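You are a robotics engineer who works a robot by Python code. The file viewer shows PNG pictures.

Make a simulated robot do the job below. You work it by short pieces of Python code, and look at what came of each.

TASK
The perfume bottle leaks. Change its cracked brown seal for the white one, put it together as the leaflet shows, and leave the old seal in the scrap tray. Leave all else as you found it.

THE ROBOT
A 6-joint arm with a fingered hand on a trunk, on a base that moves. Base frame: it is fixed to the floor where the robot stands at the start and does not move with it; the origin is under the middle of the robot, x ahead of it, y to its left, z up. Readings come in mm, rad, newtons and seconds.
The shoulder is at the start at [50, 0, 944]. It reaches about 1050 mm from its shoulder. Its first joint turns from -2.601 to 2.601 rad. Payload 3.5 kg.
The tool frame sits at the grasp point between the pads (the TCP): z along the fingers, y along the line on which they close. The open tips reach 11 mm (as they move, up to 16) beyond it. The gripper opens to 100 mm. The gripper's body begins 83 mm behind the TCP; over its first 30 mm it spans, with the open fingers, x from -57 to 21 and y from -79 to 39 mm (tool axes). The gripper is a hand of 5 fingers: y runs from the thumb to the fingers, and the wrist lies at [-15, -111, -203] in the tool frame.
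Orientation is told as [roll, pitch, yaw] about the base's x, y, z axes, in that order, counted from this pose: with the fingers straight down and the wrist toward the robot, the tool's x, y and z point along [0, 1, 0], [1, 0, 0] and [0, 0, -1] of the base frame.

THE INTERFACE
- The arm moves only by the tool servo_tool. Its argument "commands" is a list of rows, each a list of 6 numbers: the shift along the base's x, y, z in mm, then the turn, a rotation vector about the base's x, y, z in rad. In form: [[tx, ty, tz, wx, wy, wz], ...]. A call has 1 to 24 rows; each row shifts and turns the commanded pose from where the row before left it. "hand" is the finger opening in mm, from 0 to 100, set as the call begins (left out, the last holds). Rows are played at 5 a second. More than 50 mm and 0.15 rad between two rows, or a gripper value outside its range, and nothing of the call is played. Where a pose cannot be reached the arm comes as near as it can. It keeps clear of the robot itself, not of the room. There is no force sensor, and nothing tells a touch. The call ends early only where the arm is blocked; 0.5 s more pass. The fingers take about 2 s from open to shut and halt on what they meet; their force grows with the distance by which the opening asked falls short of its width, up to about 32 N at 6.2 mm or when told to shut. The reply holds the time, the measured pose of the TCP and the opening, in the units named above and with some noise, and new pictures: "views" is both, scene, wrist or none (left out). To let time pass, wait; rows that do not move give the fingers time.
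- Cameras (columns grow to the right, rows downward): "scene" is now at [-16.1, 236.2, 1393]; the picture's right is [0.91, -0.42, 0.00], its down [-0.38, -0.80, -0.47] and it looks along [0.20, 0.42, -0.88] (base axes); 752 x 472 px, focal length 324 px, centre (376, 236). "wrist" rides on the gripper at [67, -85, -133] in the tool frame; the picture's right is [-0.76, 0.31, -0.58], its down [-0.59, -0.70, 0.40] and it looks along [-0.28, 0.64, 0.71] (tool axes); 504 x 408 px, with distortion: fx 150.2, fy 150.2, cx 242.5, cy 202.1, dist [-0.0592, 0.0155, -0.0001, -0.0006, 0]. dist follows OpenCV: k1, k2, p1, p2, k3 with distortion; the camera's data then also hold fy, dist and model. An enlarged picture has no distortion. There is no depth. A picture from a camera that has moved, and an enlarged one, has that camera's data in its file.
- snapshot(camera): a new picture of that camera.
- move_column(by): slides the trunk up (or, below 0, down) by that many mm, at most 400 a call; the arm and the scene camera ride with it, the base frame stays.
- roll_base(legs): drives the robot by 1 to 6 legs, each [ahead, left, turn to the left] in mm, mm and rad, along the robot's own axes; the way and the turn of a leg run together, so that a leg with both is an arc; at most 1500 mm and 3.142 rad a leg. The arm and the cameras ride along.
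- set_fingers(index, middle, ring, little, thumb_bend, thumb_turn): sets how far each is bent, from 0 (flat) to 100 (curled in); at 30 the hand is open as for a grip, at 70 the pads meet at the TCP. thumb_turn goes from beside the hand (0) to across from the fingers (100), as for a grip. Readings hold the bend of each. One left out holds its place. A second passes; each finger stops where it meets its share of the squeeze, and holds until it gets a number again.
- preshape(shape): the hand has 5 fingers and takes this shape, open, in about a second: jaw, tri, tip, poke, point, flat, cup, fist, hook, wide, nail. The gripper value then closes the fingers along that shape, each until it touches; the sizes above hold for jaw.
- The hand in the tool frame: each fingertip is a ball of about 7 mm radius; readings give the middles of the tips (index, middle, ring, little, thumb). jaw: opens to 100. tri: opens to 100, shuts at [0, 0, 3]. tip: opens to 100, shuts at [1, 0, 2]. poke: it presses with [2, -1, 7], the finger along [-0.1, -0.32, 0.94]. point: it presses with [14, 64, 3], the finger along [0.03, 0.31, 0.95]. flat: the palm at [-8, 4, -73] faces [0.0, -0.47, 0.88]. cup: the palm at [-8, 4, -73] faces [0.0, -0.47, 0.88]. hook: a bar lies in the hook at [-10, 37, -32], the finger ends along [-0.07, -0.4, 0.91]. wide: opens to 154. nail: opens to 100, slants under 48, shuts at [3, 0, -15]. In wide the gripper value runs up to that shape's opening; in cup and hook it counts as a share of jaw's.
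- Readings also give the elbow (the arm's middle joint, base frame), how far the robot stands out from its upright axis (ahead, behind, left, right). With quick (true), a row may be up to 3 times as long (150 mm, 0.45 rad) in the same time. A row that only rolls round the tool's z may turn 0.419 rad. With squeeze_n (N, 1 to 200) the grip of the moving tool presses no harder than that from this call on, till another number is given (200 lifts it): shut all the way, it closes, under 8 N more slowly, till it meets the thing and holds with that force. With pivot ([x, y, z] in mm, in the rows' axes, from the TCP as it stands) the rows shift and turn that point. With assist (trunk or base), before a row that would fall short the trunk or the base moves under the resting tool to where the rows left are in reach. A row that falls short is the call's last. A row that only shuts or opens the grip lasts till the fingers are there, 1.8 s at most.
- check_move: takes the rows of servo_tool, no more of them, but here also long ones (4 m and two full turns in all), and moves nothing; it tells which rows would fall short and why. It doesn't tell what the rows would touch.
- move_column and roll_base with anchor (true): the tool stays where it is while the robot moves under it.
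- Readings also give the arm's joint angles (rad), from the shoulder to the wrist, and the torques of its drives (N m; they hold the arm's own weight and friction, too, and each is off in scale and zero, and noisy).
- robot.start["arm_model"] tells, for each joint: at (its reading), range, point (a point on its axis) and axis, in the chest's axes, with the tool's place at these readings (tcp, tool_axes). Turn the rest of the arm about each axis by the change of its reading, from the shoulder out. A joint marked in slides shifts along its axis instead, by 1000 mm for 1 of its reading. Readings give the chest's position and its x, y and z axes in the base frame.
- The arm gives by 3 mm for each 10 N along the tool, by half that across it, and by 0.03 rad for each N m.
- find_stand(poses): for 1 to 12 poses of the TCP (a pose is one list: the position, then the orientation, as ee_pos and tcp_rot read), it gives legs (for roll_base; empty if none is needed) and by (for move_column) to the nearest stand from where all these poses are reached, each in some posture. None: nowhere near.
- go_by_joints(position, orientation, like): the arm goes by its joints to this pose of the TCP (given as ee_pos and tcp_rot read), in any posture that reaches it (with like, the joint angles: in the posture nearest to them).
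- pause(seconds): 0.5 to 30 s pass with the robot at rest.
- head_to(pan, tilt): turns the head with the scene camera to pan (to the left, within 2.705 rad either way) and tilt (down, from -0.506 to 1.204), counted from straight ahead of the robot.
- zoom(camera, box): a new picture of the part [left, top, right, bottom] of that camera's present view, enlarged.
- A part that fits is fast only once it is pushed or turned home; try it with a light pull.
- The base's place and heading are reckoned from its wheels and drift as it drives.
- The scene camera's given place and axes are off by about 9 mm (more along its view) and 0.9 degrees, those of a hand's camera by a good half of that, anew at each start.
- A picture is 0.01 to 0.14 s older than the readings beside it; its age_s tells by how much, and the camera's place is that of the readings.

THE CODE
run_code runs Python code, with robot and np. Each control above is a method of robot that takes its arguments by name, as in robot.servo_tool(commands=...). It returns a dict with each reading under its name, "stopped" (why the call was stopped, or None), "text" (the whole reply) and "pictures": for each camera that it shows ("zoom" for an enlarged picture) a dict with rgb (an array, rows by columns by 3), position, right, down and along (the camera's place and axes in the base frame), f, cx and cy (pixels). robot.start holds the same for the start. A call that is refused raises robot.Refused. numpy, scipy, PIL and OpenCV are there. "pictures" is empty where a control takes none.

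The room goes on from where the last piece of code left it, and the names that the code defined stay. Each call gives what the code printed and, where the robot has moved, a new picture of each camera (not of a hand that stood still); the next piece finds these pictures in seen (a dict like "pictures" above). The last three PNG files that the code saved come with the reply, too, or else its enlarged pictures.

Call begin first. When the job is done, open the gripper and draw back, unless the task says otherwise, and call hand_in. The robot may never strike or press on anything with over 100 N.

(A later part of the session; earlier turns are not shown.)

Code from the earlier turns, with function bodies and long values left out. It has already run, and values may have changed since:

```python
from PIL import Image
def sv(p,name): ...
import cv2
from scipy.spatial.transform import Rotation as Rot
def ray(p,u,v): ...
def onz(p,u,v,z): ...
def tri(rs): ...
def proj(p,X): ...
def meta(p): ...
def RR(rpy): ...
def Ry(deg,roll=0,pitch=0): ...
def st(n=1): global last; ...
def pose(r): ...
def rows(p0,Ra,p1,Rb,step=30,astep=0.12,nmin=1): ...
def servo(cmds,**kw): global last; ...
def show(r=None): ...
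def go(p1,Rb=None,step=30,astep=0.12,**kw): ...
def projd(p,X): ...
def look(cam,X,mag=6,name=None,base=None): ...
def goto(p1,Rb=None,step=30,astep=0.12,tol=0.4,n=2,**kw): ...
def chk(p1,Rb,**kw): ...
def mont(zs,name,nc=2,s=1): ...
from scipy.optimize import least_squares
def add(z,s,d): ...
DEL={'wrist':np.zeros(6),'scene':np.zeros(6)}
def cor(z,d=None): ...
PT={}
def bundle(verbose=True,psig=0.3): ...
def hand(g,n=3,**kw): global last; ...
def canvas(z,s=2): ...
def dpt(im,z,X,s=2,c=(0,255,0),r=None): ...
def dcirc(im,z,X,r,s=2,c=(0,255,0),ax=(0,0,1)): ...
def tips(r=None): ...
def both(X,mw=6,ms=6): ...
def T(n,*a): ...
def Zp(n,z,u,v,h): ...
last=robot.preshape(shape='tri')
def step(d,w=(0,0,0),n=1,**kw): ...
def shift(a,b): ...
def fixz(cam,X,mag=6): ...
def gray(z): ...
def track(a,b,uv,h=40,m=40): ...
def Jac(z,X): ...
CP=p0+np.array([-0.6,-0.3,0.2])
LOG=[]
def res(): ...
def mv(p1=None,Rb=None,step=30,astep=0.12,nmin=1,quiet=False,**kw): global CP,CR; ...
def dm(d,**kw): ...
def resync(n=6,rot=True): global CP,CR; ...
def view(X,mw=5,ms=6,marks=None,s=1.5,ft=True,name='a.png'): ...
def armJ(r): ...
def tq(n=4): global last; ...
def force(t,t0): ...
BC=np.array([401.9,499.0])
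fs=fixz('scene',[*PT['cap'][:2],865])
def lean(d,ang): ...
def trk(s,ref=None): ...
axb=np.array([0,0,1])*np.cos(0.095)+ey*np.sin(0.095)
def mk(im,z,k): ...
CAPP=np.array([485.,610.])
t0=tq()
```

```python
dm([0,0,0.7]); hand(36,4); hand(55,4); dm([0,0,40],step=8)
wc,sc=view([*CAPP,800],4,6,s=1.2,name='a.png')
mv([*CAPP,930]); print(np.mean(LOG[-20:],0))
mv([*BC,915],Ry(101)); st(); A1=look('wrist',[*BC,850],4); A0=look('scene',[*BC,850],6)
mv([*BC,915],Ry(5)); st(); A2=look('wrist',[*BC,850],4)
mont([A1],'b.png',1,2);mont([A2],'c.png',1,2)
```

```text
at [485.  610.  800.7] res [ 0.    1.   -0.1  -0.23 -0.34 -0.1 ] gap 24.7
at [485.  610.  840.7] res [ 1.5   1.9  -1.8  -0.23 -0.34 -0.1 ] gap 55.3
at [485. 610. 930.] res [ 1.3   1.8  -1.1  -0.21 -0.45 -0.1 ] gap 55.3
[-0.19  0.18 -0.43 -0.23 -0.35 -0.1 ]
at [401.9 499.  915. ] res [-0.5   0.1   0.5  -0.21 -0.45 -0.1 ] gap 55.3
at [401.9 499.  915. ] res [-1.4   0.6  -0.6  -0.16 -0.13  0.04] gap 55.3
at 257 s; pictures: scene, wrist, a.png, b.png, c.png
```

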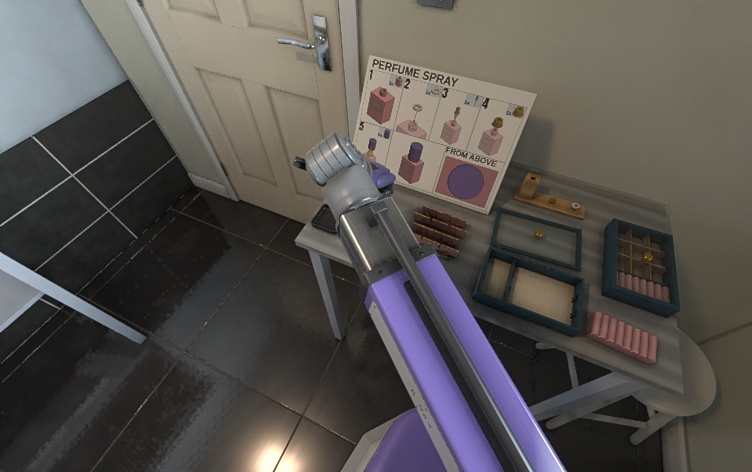

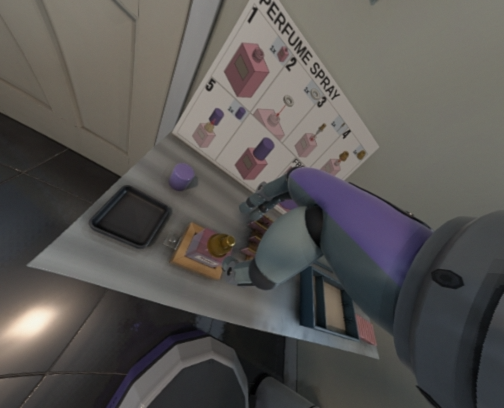

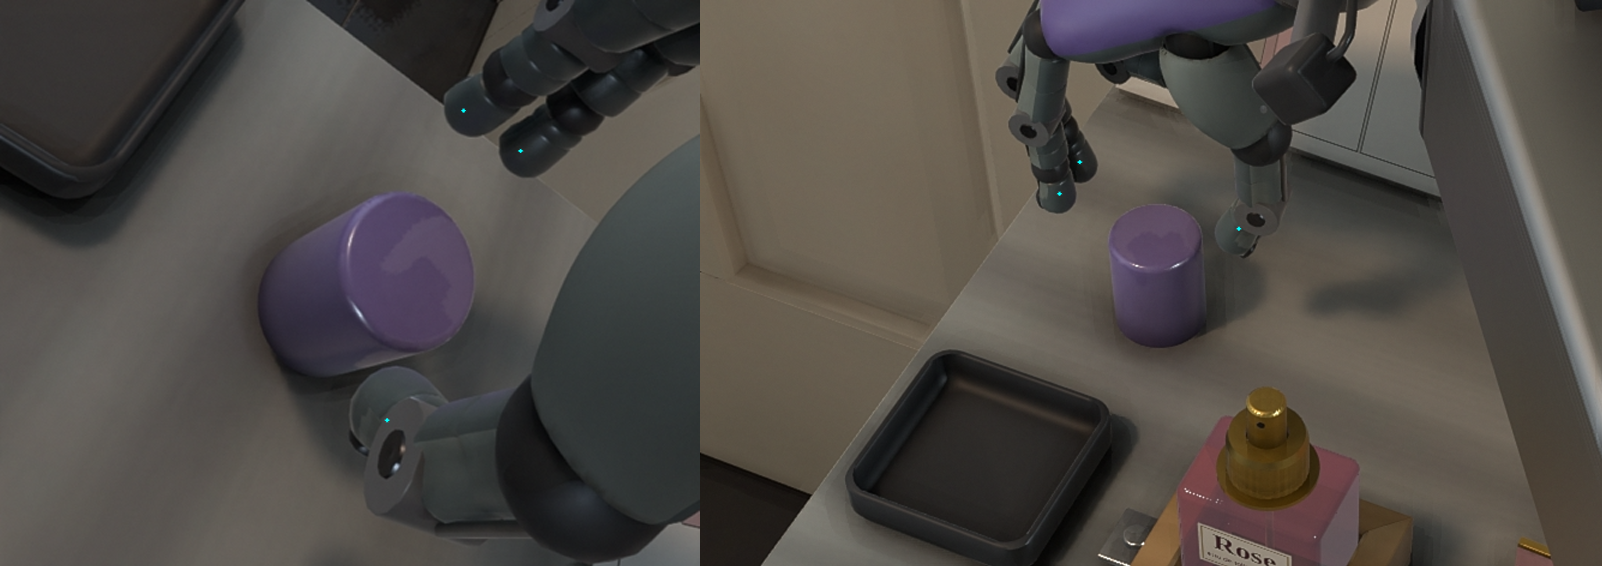

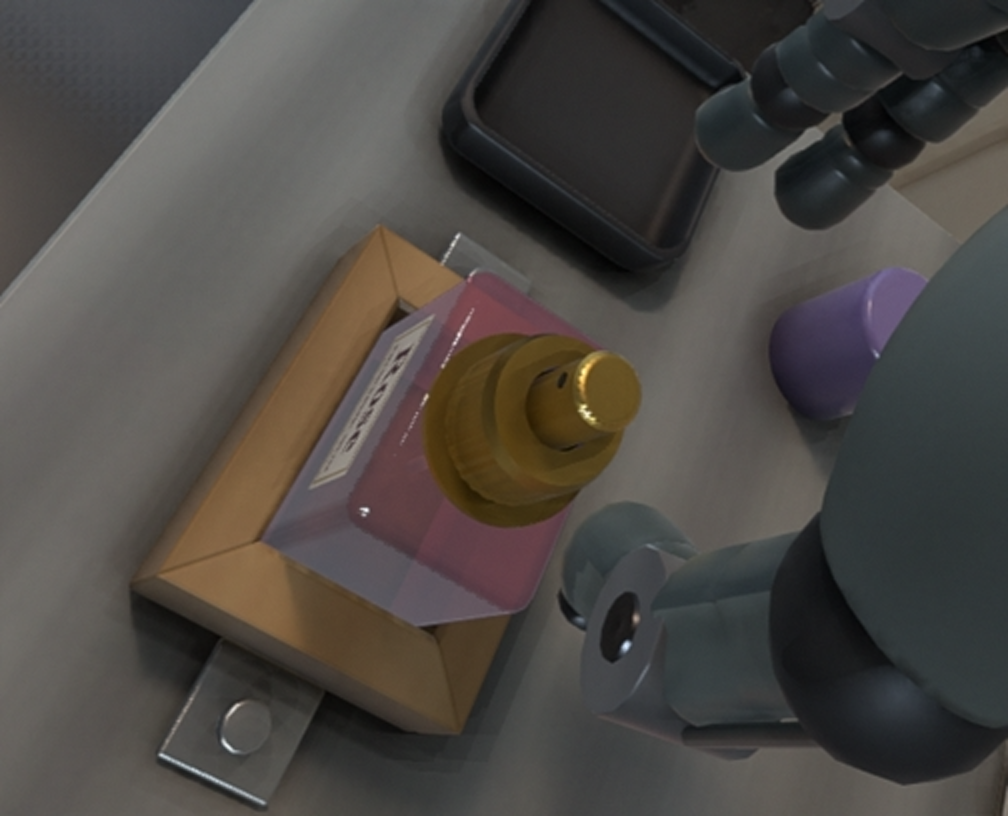

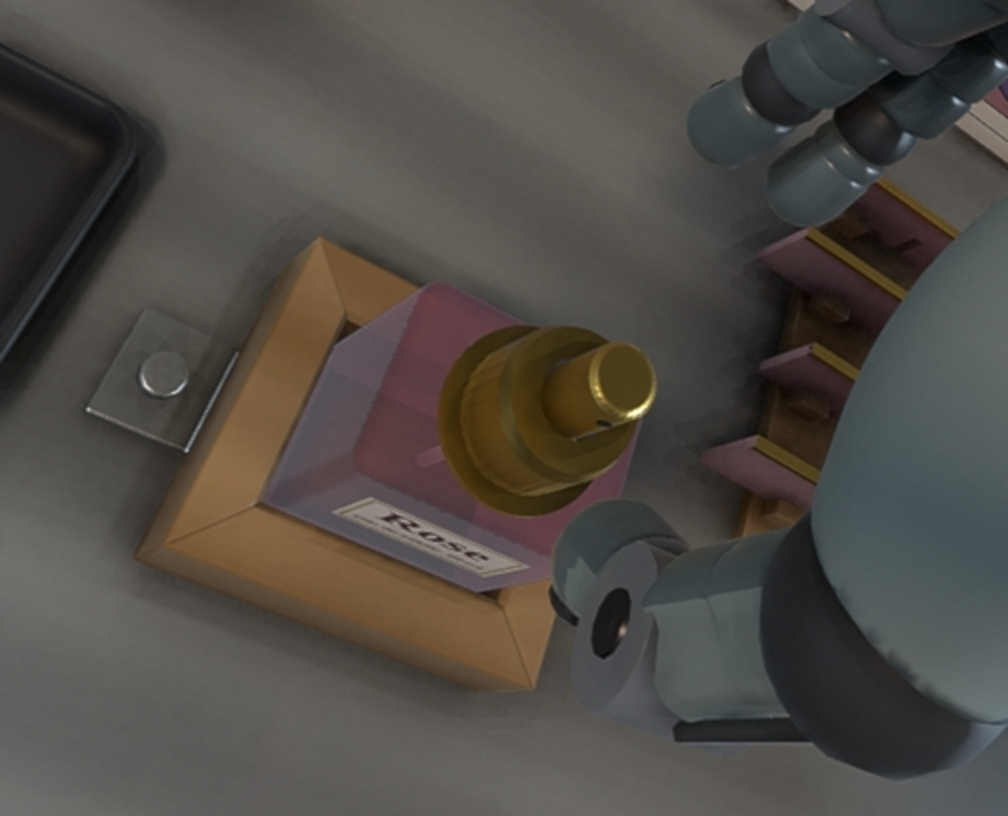

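```python
def cor(z,d=None):
    if d is None: d=DEL[z['cam']]+z.get('fix',0)
    M=np.array([z['right'],z['down'],z['along']],float).T
    U,_,Vt=np.linalg.svd(M);M=U@Vt
    M2=M@Rot.from_rotvec(d[3:]).as_matrix()
    q=dict(z); q['position']=np.array(z['position'])+M@d[:3]; q['right'],q['down'],q['along']=M2.T
    return q
def refine(z,s,d,v=True):
    def f(x):
        q=cor(z,DEL[z['cam']]+x)
        return np.r_[np.ravel([(proj(q,PT[k])-np.array(u)/s)/0.8 for k,u in d.items()]),x[:3]/1.0,x[3:]/0.003]
    o=least_squares(f,np.zeros(6),x_scale=[1,1,1,.003,.003,.003]); z['fix']=o.x
    if v: print('fix',o.x[:3],np.degrees(o.x[3:]),'rms',np.sqrt(np.mean(o.fun[:-6]**2))*0.8)
def fitc(name,obs,x0,fixz=None,fixr=None):
    def f(x):
        e=[]
        for z,s,pts in obs:
            q=cor(z)
            for u,v in pts: e.append(np.linalg.norm(onz(q,u/s,v/s,x[2])[:2]-x[:2])-x[3])
        if fixz is not None: e.append((x[2]-fixz)*10)
        if fixr is not None: e.append((x[3]-fixr)*10)
        return e
    o=least_squares(f,x0); print(name,o.x,'rms',np.sqrt(np.mean(o.fun**2)).round(2)); return o.x
F1=dict(FL=(381,226),FR=(153,575),BR=(459,734),sR=(247,726),pRf=(160,757),pRb=(264,805),pLf=(458,234),iFR=(260,540),iFL=(397,296))
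F2=dict(BL=(320,237),FL=(163,541),FR=(535,688),sL=(164,373),pLf=(87,410),pLb=(146,309),iFL=(256,504),iBL=(345,316),iFR=(501,604))
refine(A1,2,F1);refine(A2,2,F2)
ptop=T('pump top',(A1,305,195),(A2,312,190))
fl=fitc('flange',[(A1,2,[(423,430),(440,365),(480,338),(440,490),(500,527),(560,513)]),(A2,2,[(439,420),(455,363),(500,329),(460,483),(525,516),(575,499)])],[402,498,848,16])
ct=fitc('collar top',[(A1,2,[(495,405),(520,350),(560,335),(620,440),(590,482),(560,488),(515,460)]),(A2,2,[(510,400),(528,345),(572,327),(633,440),(580,476),(530,455)])],[402,498,866,12])
ph=fitc('head',[(A1,2,[(577,385),(605,351),(641,392),(612,431)]),(A2,2,[(590,378),(620,342),(657,382),(627,420)])],[402,498,880,6])
ims=[]
for z in (A1,A2):
    im=canvas(z,3)
    for c in (fl,ct,ph): dcirc(im,z,c[:3],c[3],3)
    ims.append(im[400:900,550:1100])
im=canvas(A0,3)
for c in (fl,ct,ph): dcirc(im,A0,c[:3],c[3],3)
ims.append(im[400:900,850:1400])
mont(ims,'a.png',3)
```

```text
fix [-0.99 -0.01  1.49] [ 0.07 -0.1   0.11] rms 0.9134726421569117
fix [-0.98  0.02  0.65] [ 0.06 -0.11  0.16] rms 0.5316076190375895
pump top [402.49 497.31 883.28] [0.1 0.1]
flange [402.5  497.2  849.25  17.11] rms 0.19
collar top [402.51 497.19 867.59  12.56] rms 0.29
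head [402.49 497.24 883.2    6.2 ] rms 0.2
at 257 s; pictures: a.png
```

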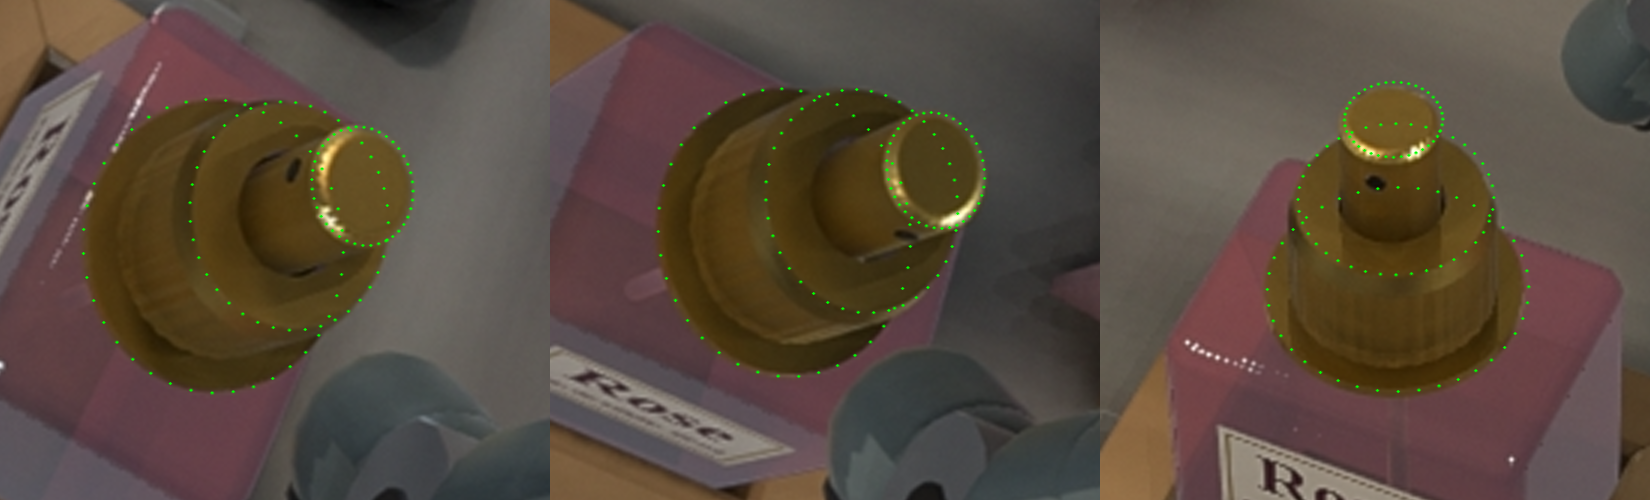

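```python
LOG.clear()
for y in (-10,10,-20,0,-15): mv([402.5,497.2,905],Ry(y),quiet=True)
resync()
BC=np.array([402.5,497.2])
hand(42,4)
mv([*BC,864],Ry(-15),step=10); hand(33,4)
t0=tq()
w=look('wrist',[*BC,860],5); 
hand(0,2,squeeze_n=25);hand(0,3); print(last['finger_gap'],last['fingertips'],force(tq(),t0))
w2=look('wrist',[*BC,860],5)
ims=[w,w2]
for y in (-9,-3,5,15):
    mv(None,Ry(y),astep=0.05,quiet=True); print(y,res(),last['finger_gap'],force(tq(2),t0),last['joint torques'][4:])
    if y in (-3,15): ims.append(look('wrist',[*BC,860],5))
mont(ims,'a.png',2,1.5)
```

```text
resync [ 0.3  -0.42 -0.36 -0.26 -0.01 -0.24]
at [402.5 497.2 864. ] res [ 0.    2.1   0.1   0.35 -0.03  0.27] gap 43.5
16.5 [[9.2, 10.5, 3.2], [-8.5, 15.7, 4.1], [-23.5, -20.1, -55.0], [-31.6, -17.7, -61.7], [0.2, -17.8, 2.0]] [-0.64 -0.67 -0.12 -0.02 -0.06  0.02]
-9 [-1.7   1.8   0.7   0.26  0.19 -0.17] 13.3 [-0.43 -2.79 -3.45 -0.02 -0.08 -0.01] [-0.34, -0.56, 0.07]
-3 [-1.5   3.9   1.1  -0.07 -0.17  0.25] 6.7 [ 1.65 -8.93 -5.34  0.08 -0.06 -0.04] [-1.13, -1.65, -0.04]
5 [-1.2   1.5   1.4  -0.07  0.17  0.1 ] 12.5 [ 3.62 -6.18 -4.57  0.01 -0.07  0.03] [-1.42, -0.99, -0.09]
15 [-2.7   3.6   1.4   0.18 -0.01  0.41] 6.3 [  1.55 -13.3   -8.04   0.09  -0.14  -0.  ] [-1.7, -2.75, -0.37]
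at 280 s; pictures: scene, wrist, a.png
```

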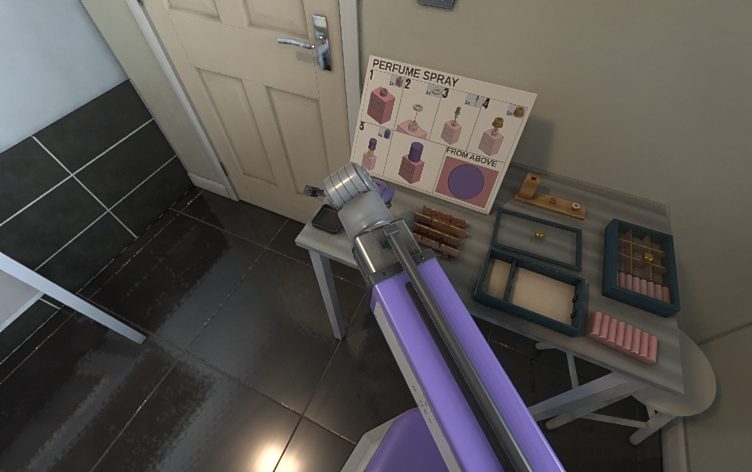

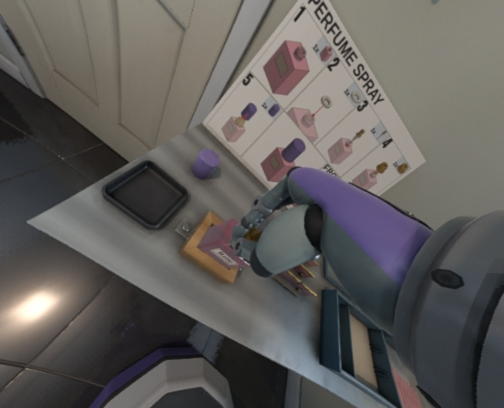

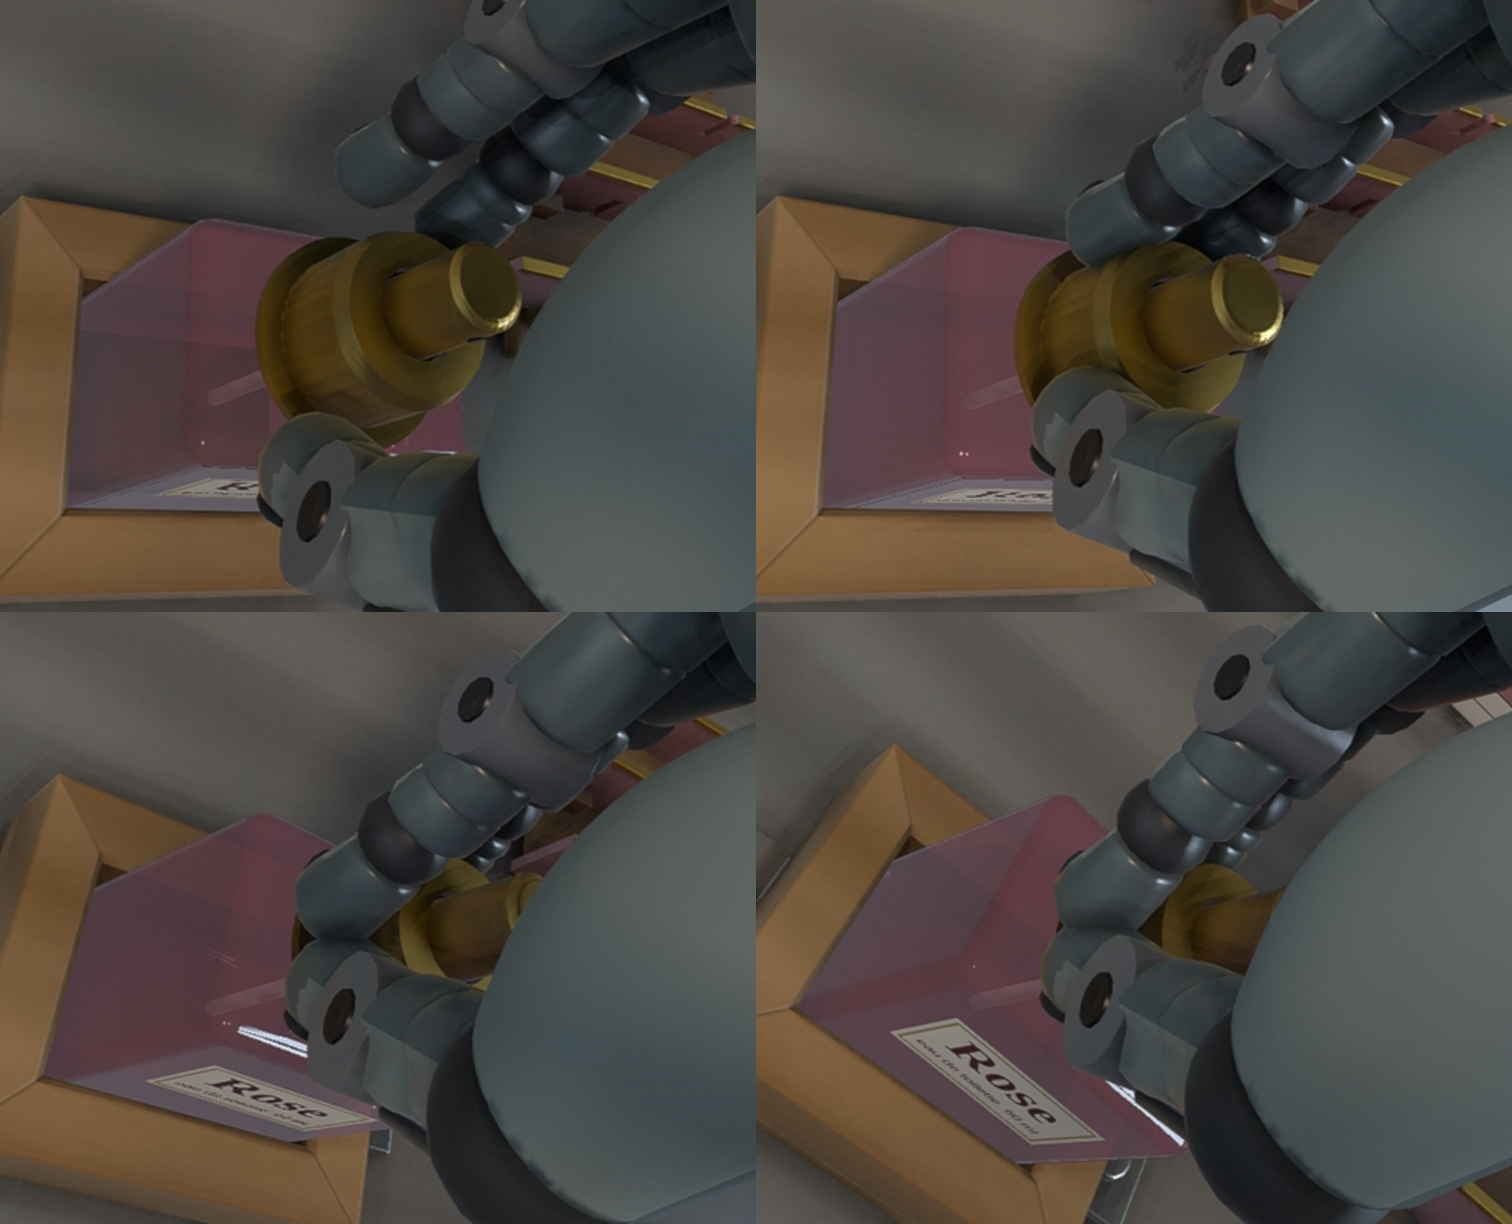

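```python
print(last['fingertips'])
hand(20,3); hand(45,5); st()
w=look('wrist',[*BC,860],4)
im=canvas(w,2)
for c in (fl,ct,ph): dcirc(im,w,c[:3],c[3],2)
for n in ('FL','FR','BL','BR','sL','sR'): dpt(im,w,PT[n],2)
Image.fromarray(im).save('a.png'); print(res(),last['fingertips'])
```

```text
[[6.8, -3.2, -1.8], [-7.5, 16.0, 3.9], [-23.6, -19.9, -54.8], [-31.2, -17.3, -63.6], [1.2, -12.3, 0.4]]
[ 0.4  -0.2   0.5  -0.01  0.06  0.24] [[9.5, 29.6, 3.2], [-8.5, 30.4, 2.7], [-22.1, -16.9, -40.4], [-33.3, -15.9, -49.7], [-0.2, -30.9, 3.2]]
at 283 s; pictures: scene, wrist, a.png
```

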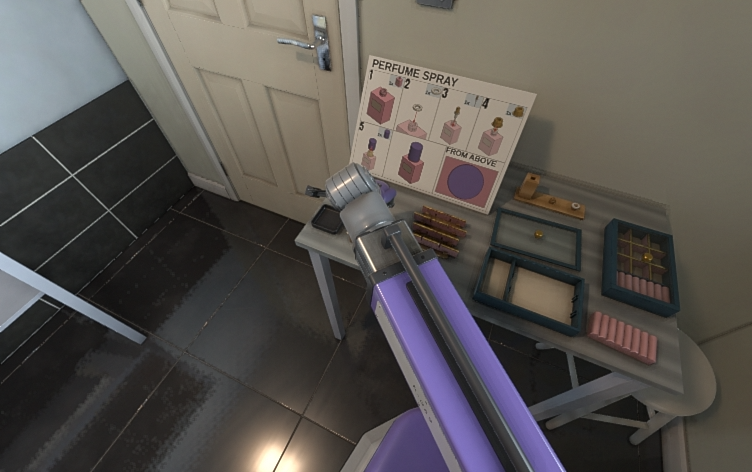

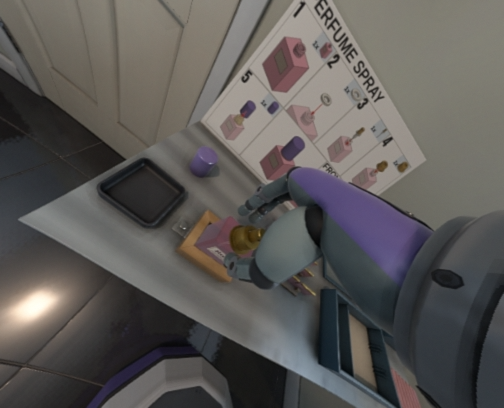

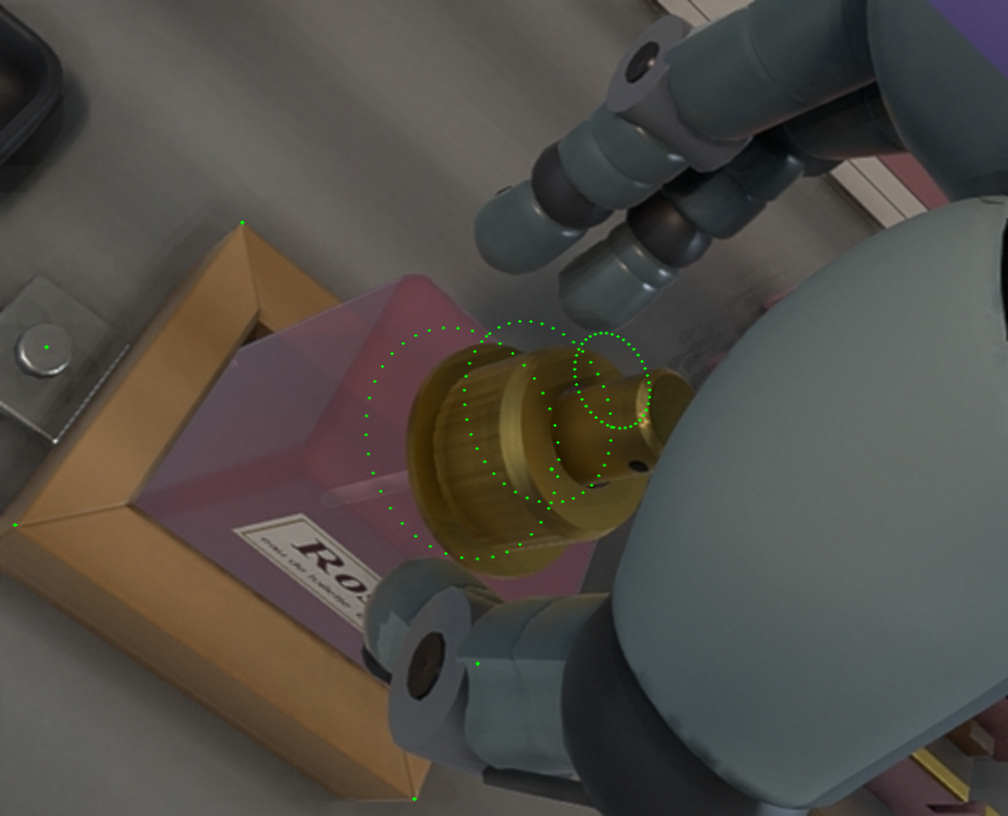

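```python
hand(55,3); mv([*BC,915],step=8); st(); A2=look('wrist',[*BC,850],4)
mv([*BC,915],Ry(101)); st(); A1=look('wrist',[*BC,850],4); A0=look('scene',[*BC,850],6)
mont([A1],'a.png',1,2);mont([A2],'b.png',1,2);mont([A0],'c.png',1,1.5)
```

```text
at [402.5 497.2 915. ] res [-2.2   0.4   2.8   0.01  0.18  0.24] gap 55.6
at [402.5 497.2 915. ] res [ 0.8  -0.3   0.8   0.1   0.08  0.36] gap 55.6
at 290 s; pictures: scene, wrist, a.png, b.png, c.png
```

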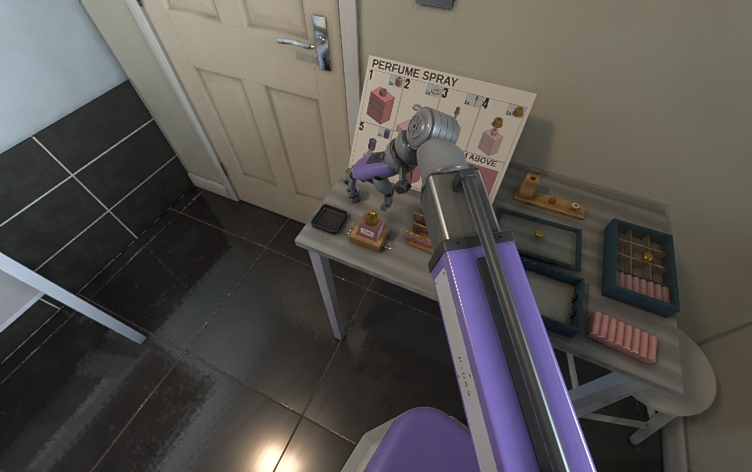

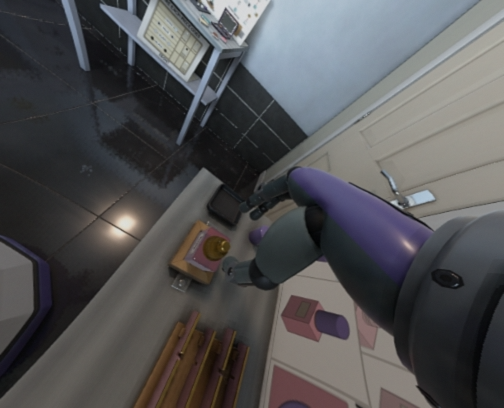

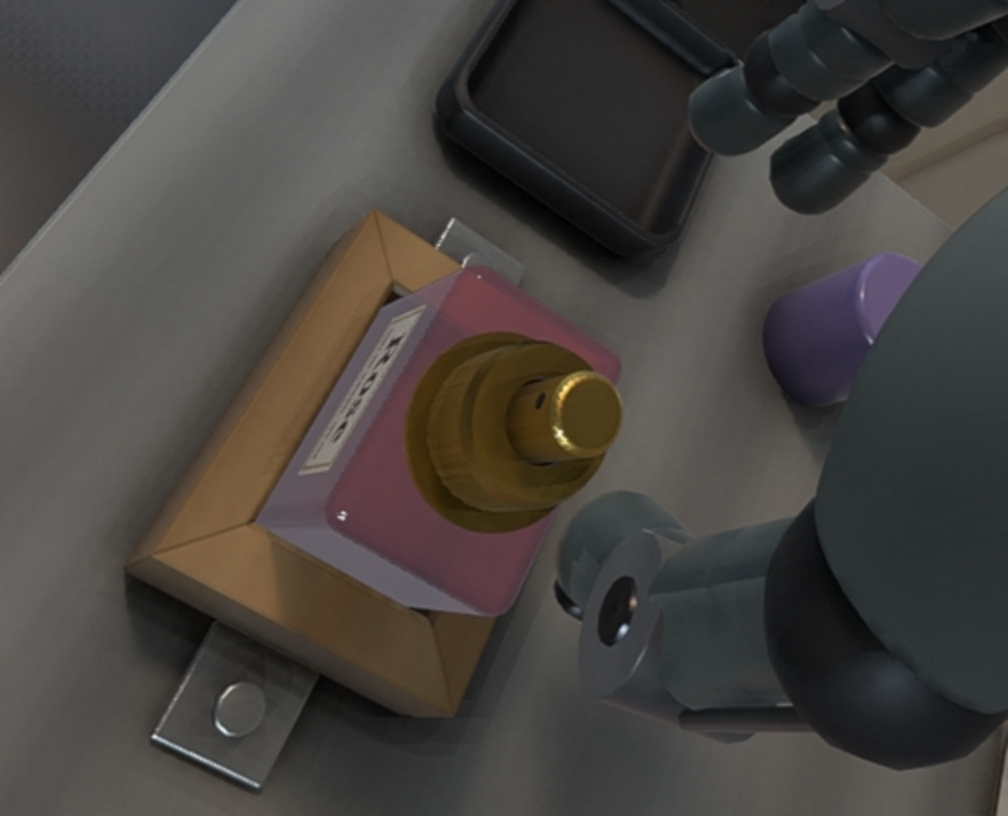

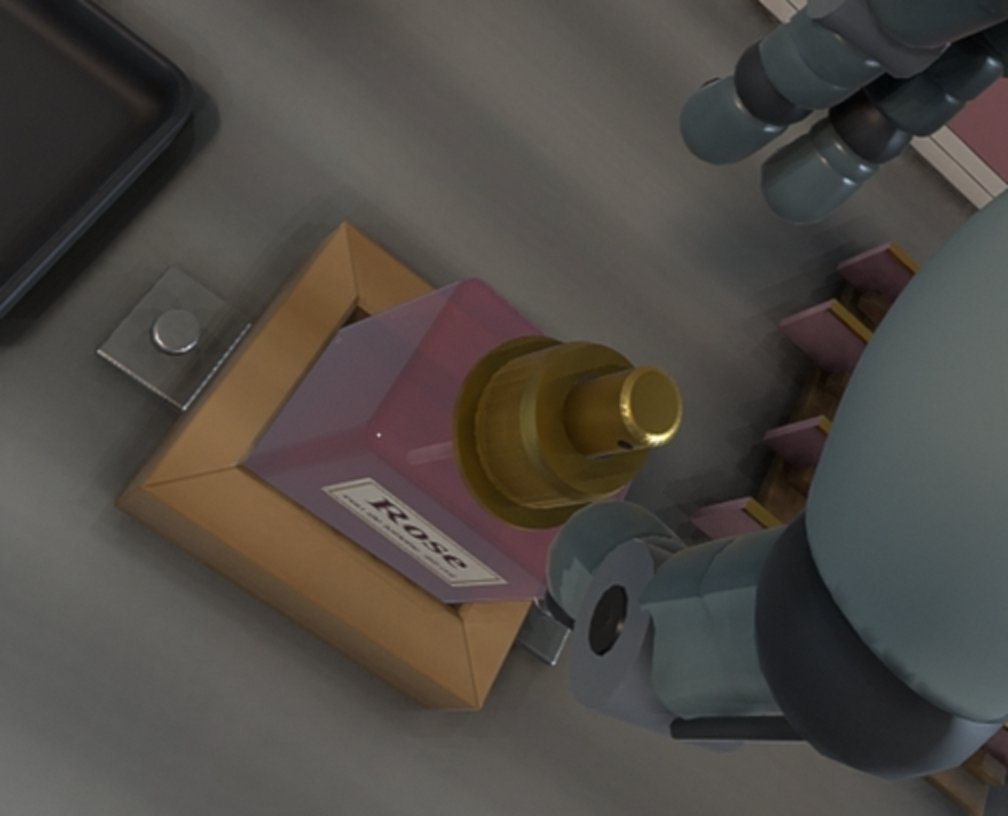

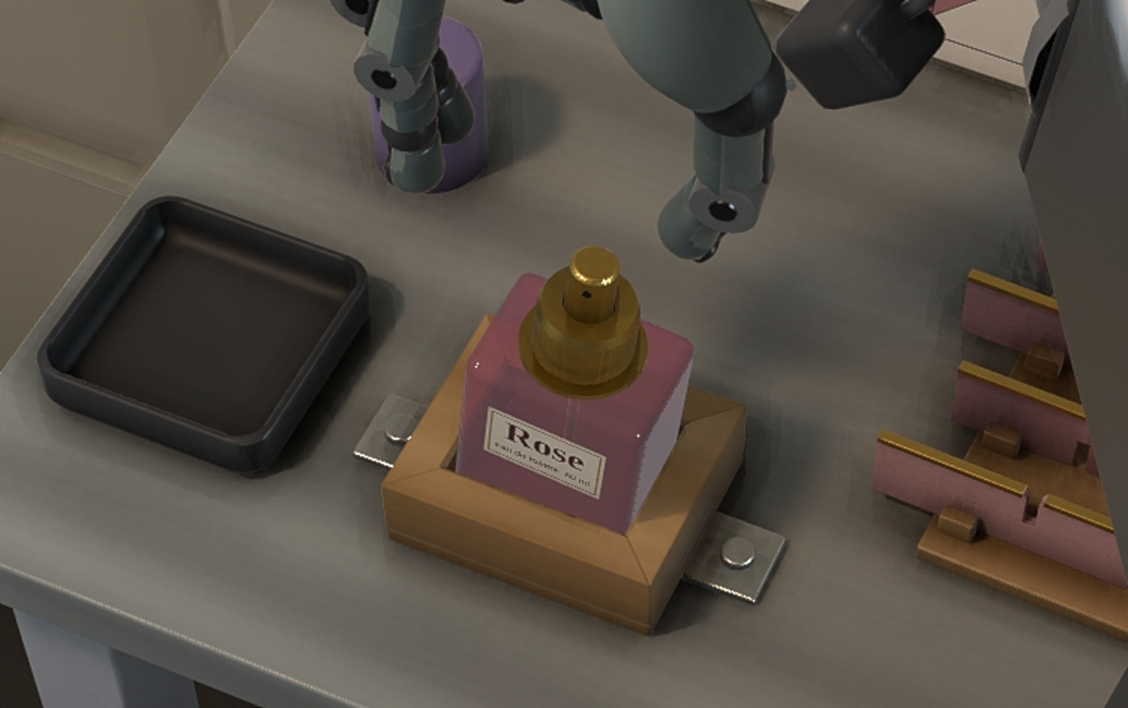

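```python
refine(A1,2,dict(FL=(375,209),FR=(147,556),BR=(453,716),sR=(241,709),pRf=(153,738),pRb=(257,787),pLf=(453,218),iFR=(253,522),iFL=(391,280)))
refine(A2,2,dict(BL=(345,221),FL=(143,485),FR=(480,709),sL=(177,330),pLf=(98,352),pLb=(174,267),iFL=(240,465),iBL=(357,300),iFR=(462,616)))
pt2=T('pump top',(A1,294,206.5),(A2,326,202.5))
last=robot.preshape(shape='tip'); hand(48,5)
c2=BC+(pt2[:2]-BC)*0.8
mv([*c2,864],step=10); hand(34,4); t0=tq()
w,s=view([*BC,860],5,6,s=1.2,name='a.png')
hand(0,2,squeeze_n=8);hand(0,3); print(last['finger_gap'],last['fingertips'],force(tq(),t0))
mv([*BC,863.5],step=1.5); print(force(tq(),t0))
def mk(im,z,k):
    for c in (fl,ph): dcirc(im,z,c[:3],c[3],k)
w,s=view([*BC,860],5,6,mk,s=1.2,name='b.png')
```

```text
fix [0.35 0.95 1.41] [-0.12 -0.01 -0.04] rms 0.8575531919952498
fix [-0.11 -0.1   0.11] [0.03 0.   0.06] rms 0.3530804136190804
pump top [404.05 488.78 885.33] [0. 0.]
at [403.74 490.46 864.  ] res [-0.44  1.24  0.3   0.07  0.25  0.24] gap 46.9
19.9 [[0.0, 18.8, 4.2], [-8.1, -14.7, -49.1], [-22.2, -18.6, -54.5], [-31.5, -17.0, -62.7], [0.0, -18.0, 3.0]] [-0.77 -0.78 -1.16  0.01  0.    0.03]
at [402.5 497.2 863.5] res [ 0.3  -1.    0.7  -0.08  0.1   0.18] gap 18.9
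[-0.01  2.34 -0.04  0.03  0.04  0.  ]
at 305 s; pictures: scene, wrist, a.png, b.png
```

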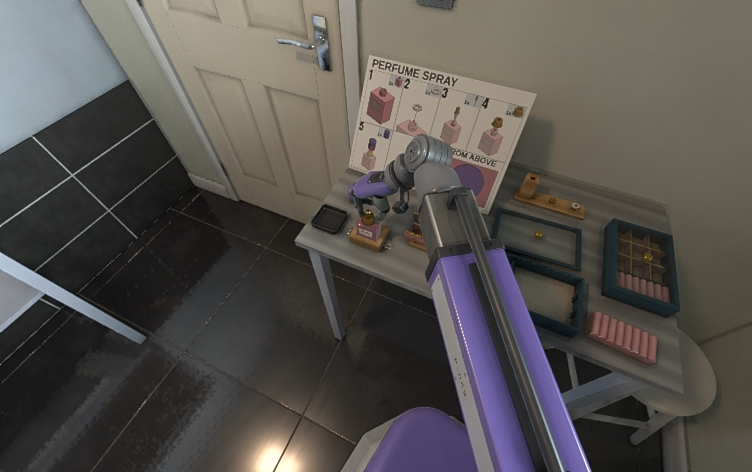

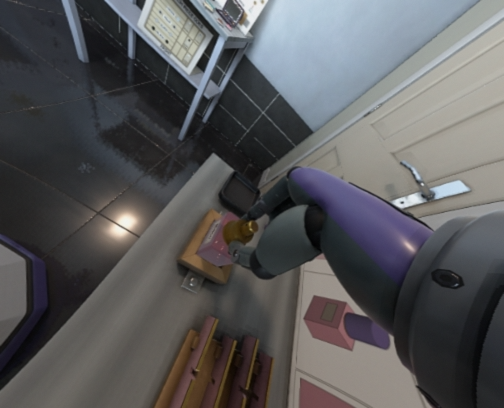

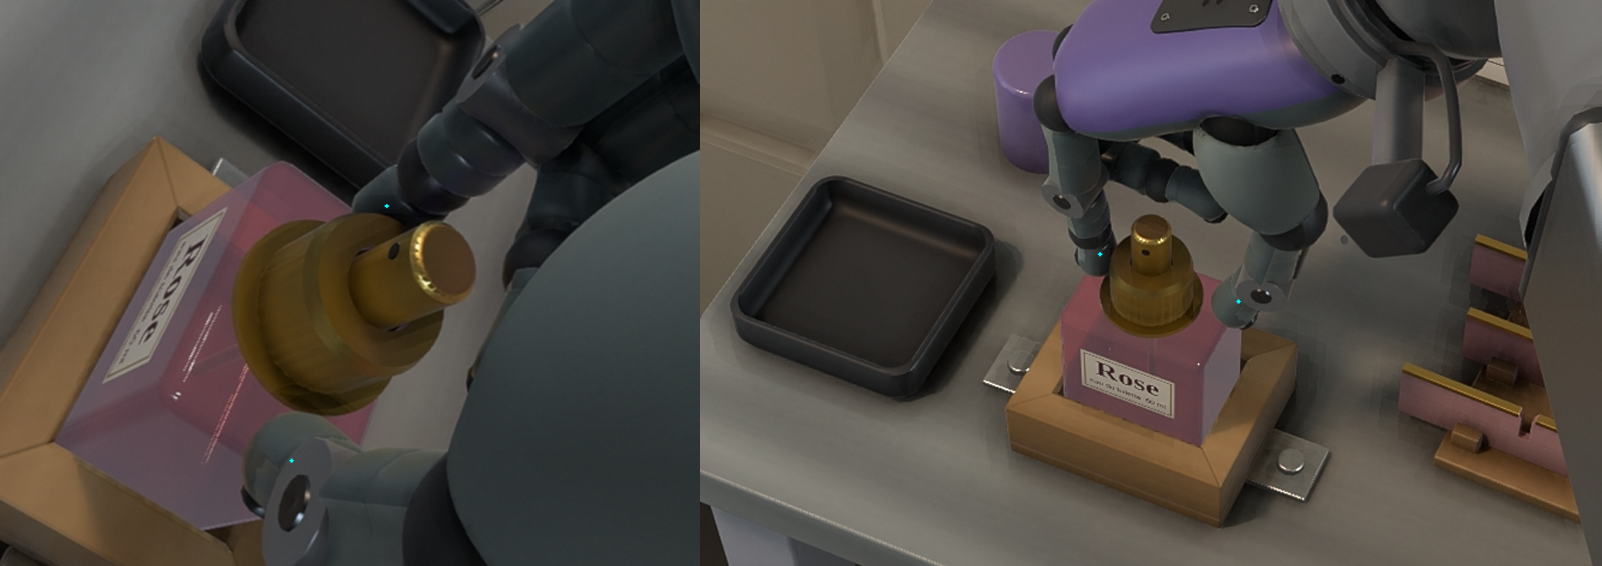

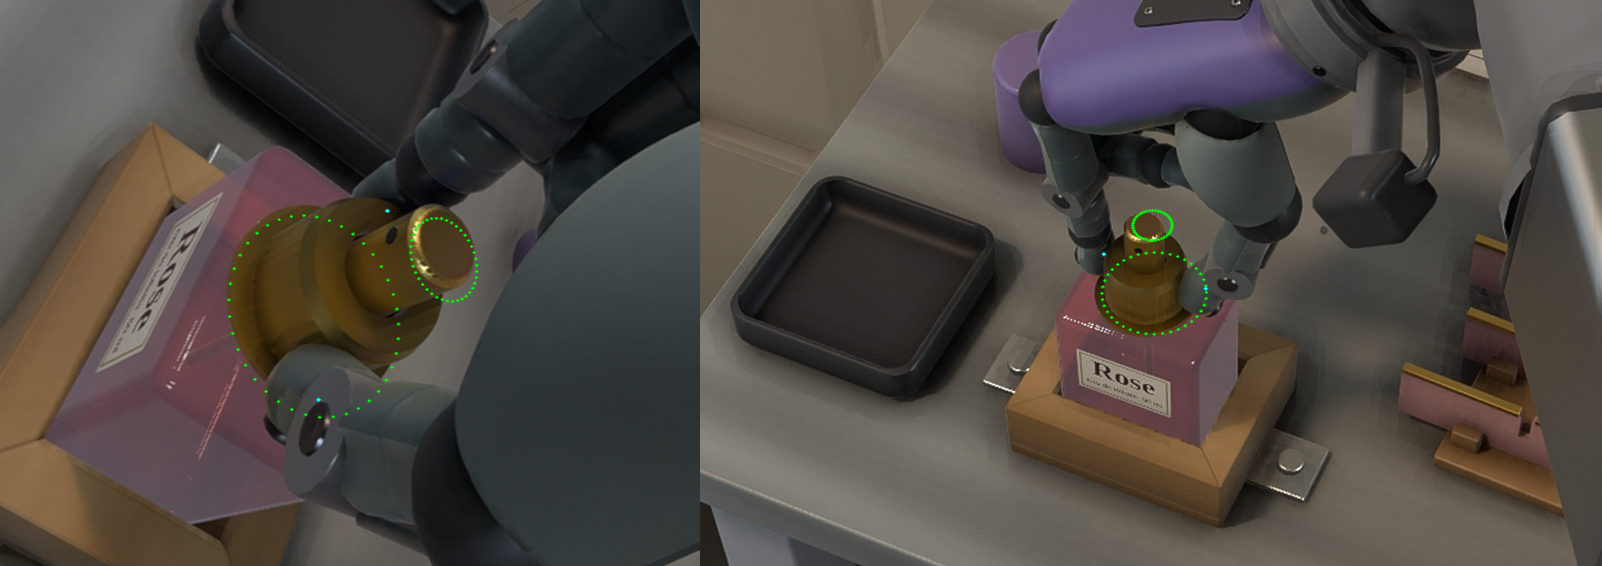

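```python
hand(36,5); hand(44,3)
def crop2(z,X,marks=None,k=4,h=75):
    im=canvas(z,k)
    if marks: marks(im,z,k)
    u,v=(proj(cor(z),X)*k).astype(int); H=h*k
    im=cv2.copyMakeBorder(im,H,H,H,H,cv2.BORDER_CONSTANT)
    return im[v:v+2*H,u:u+2*H].copy(),(u-H,v-H)
def zview(X,marks=None,name='a.png',hw=130,hs=78,kw=3,ks=5,ft=True):
    w,s=both(X,6,6)
    def m(im,z,k):
        if marks: marks(im,z,k)
        if ft:
            for i in ((0,1,4) if last['shape'] in('tri','jaw') else (0,4)): dpt(im,z,tips()[i],s=k,c=(0,255,255))
    a,oa=crop2(w,X,m,kw,hw);b,ob=crop2(s,X,m,ks,hs)
    w['crop']=(oa,kw,0); s['crop']=(ob,ks,a.shape[1])
    mont([a,b],name,2); return w,s
def uv(z,u,v):
    (ox,oy),k,off=z['crop']; return (z,(u-off+ox)/k,(v+oy)/k)
w,s=zview([*BC,862],mk)
```

```text
at 317 s; pictures: scene, wrist, a.png
```

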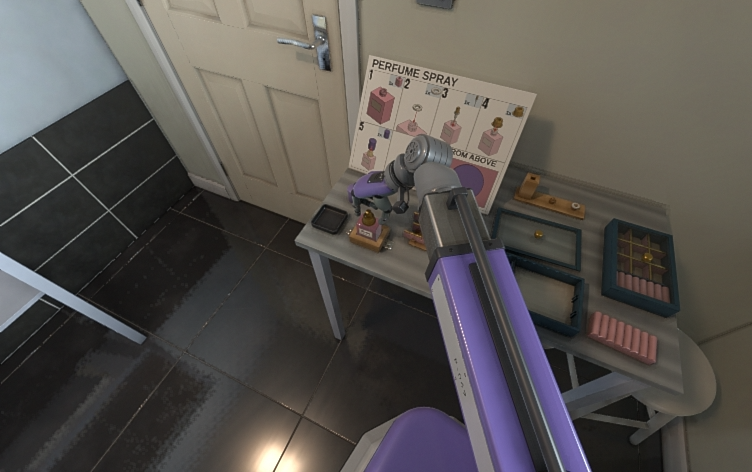

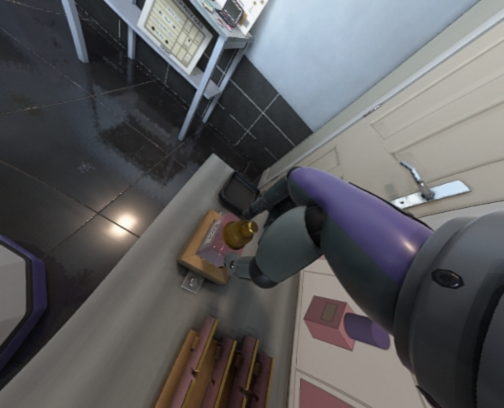

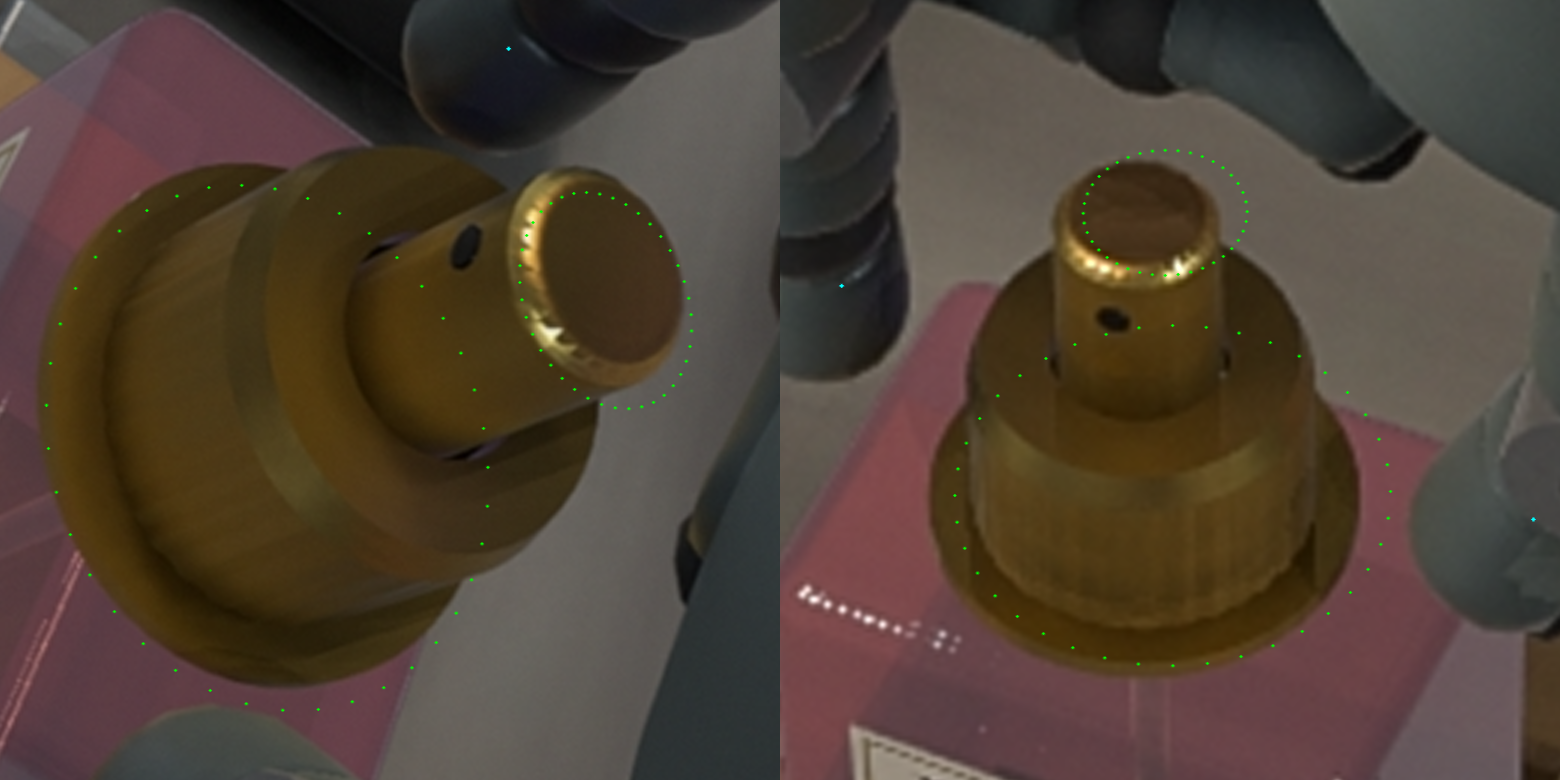

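```python
BC=np.array([401.7,498.4])
mv([*BC,864],Ry(0)); hand(32,4); t0=tq()
def wz(X,k=2,h=130,marks=None):
    w=look('wrist',X,6); return crop2(w,X,marks,k,h)[0]
ims=[wz([*BC,860])]
hand(0,2,squeeze_n=14);hand(0,3); print(last['finger_gap'],last['fingertips'][0],last['fingertips'][4],force(tq(),t0))
ims.append(wz([*BC,860]))
for y in (6,12,18,26):
    mv(None,Ry(y),astep=0.05,quiet=True); print(y,res(),last['finger_gap'],last['fingertips'][0],last['fingertips'][4],force(tq(2),t0),last['joint torques'][4:])
    ims.append(wz([*BC,860]))
    if last['finger_gap']<13: break
mont(ims,'a.png',3)
```

```text
at [401.7 498.4 864. ] res [-0.3   0.8  -0.6   0.4   0.12  0.23] gap 34.0
24.6 [0.2, 17.3, 3.7] [0.2, -18.3, 2.0] [-0.59  0.06  1.23  0.01  0.01 -0.  ]
6 [ 0.6   1.5  -0.4   0.    0.    0.13] 24.6 [0.2, 17.3, 3.7] [1.4, -18.7, 2.0] [-1.08 -0.81  0.06  0.04 -0.03 -0.  ] [-0.23, 0.11, 0.12]
12 [-1.4  -0.4   0.3   0.01 -0.06  0.2 ] 24.9 [0.3, 17.2, 3.5] [1.4, -19.0, 3.2] [-0.05 -0.33 -0.35  0.04 -0.02  0.01] [-0.31, 0.42, 0.07]
18 [-1.9   1.5  -0.7   0.02  0.31 -0.01] 24.3 [0.3, 17.2, 3.5] [1.4, -19.0, 3.2] [-0.68 -1.02 -1.93  0.04 -0.05  0.05] [-0.21, 0.27, -0.01]
26 [-1.6   1.2   0.   -0.13  0.26 -0.05] 24.1 [2.2, 13.1, 3.3] [-0.2, -16.0, 2.5] [ 0.97 -1.65 -2.85  0.07 -0.06  0.07] [-0.59, 0.1, -0.01]
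at 336 s; pictures: scene, wrist, a.png
```

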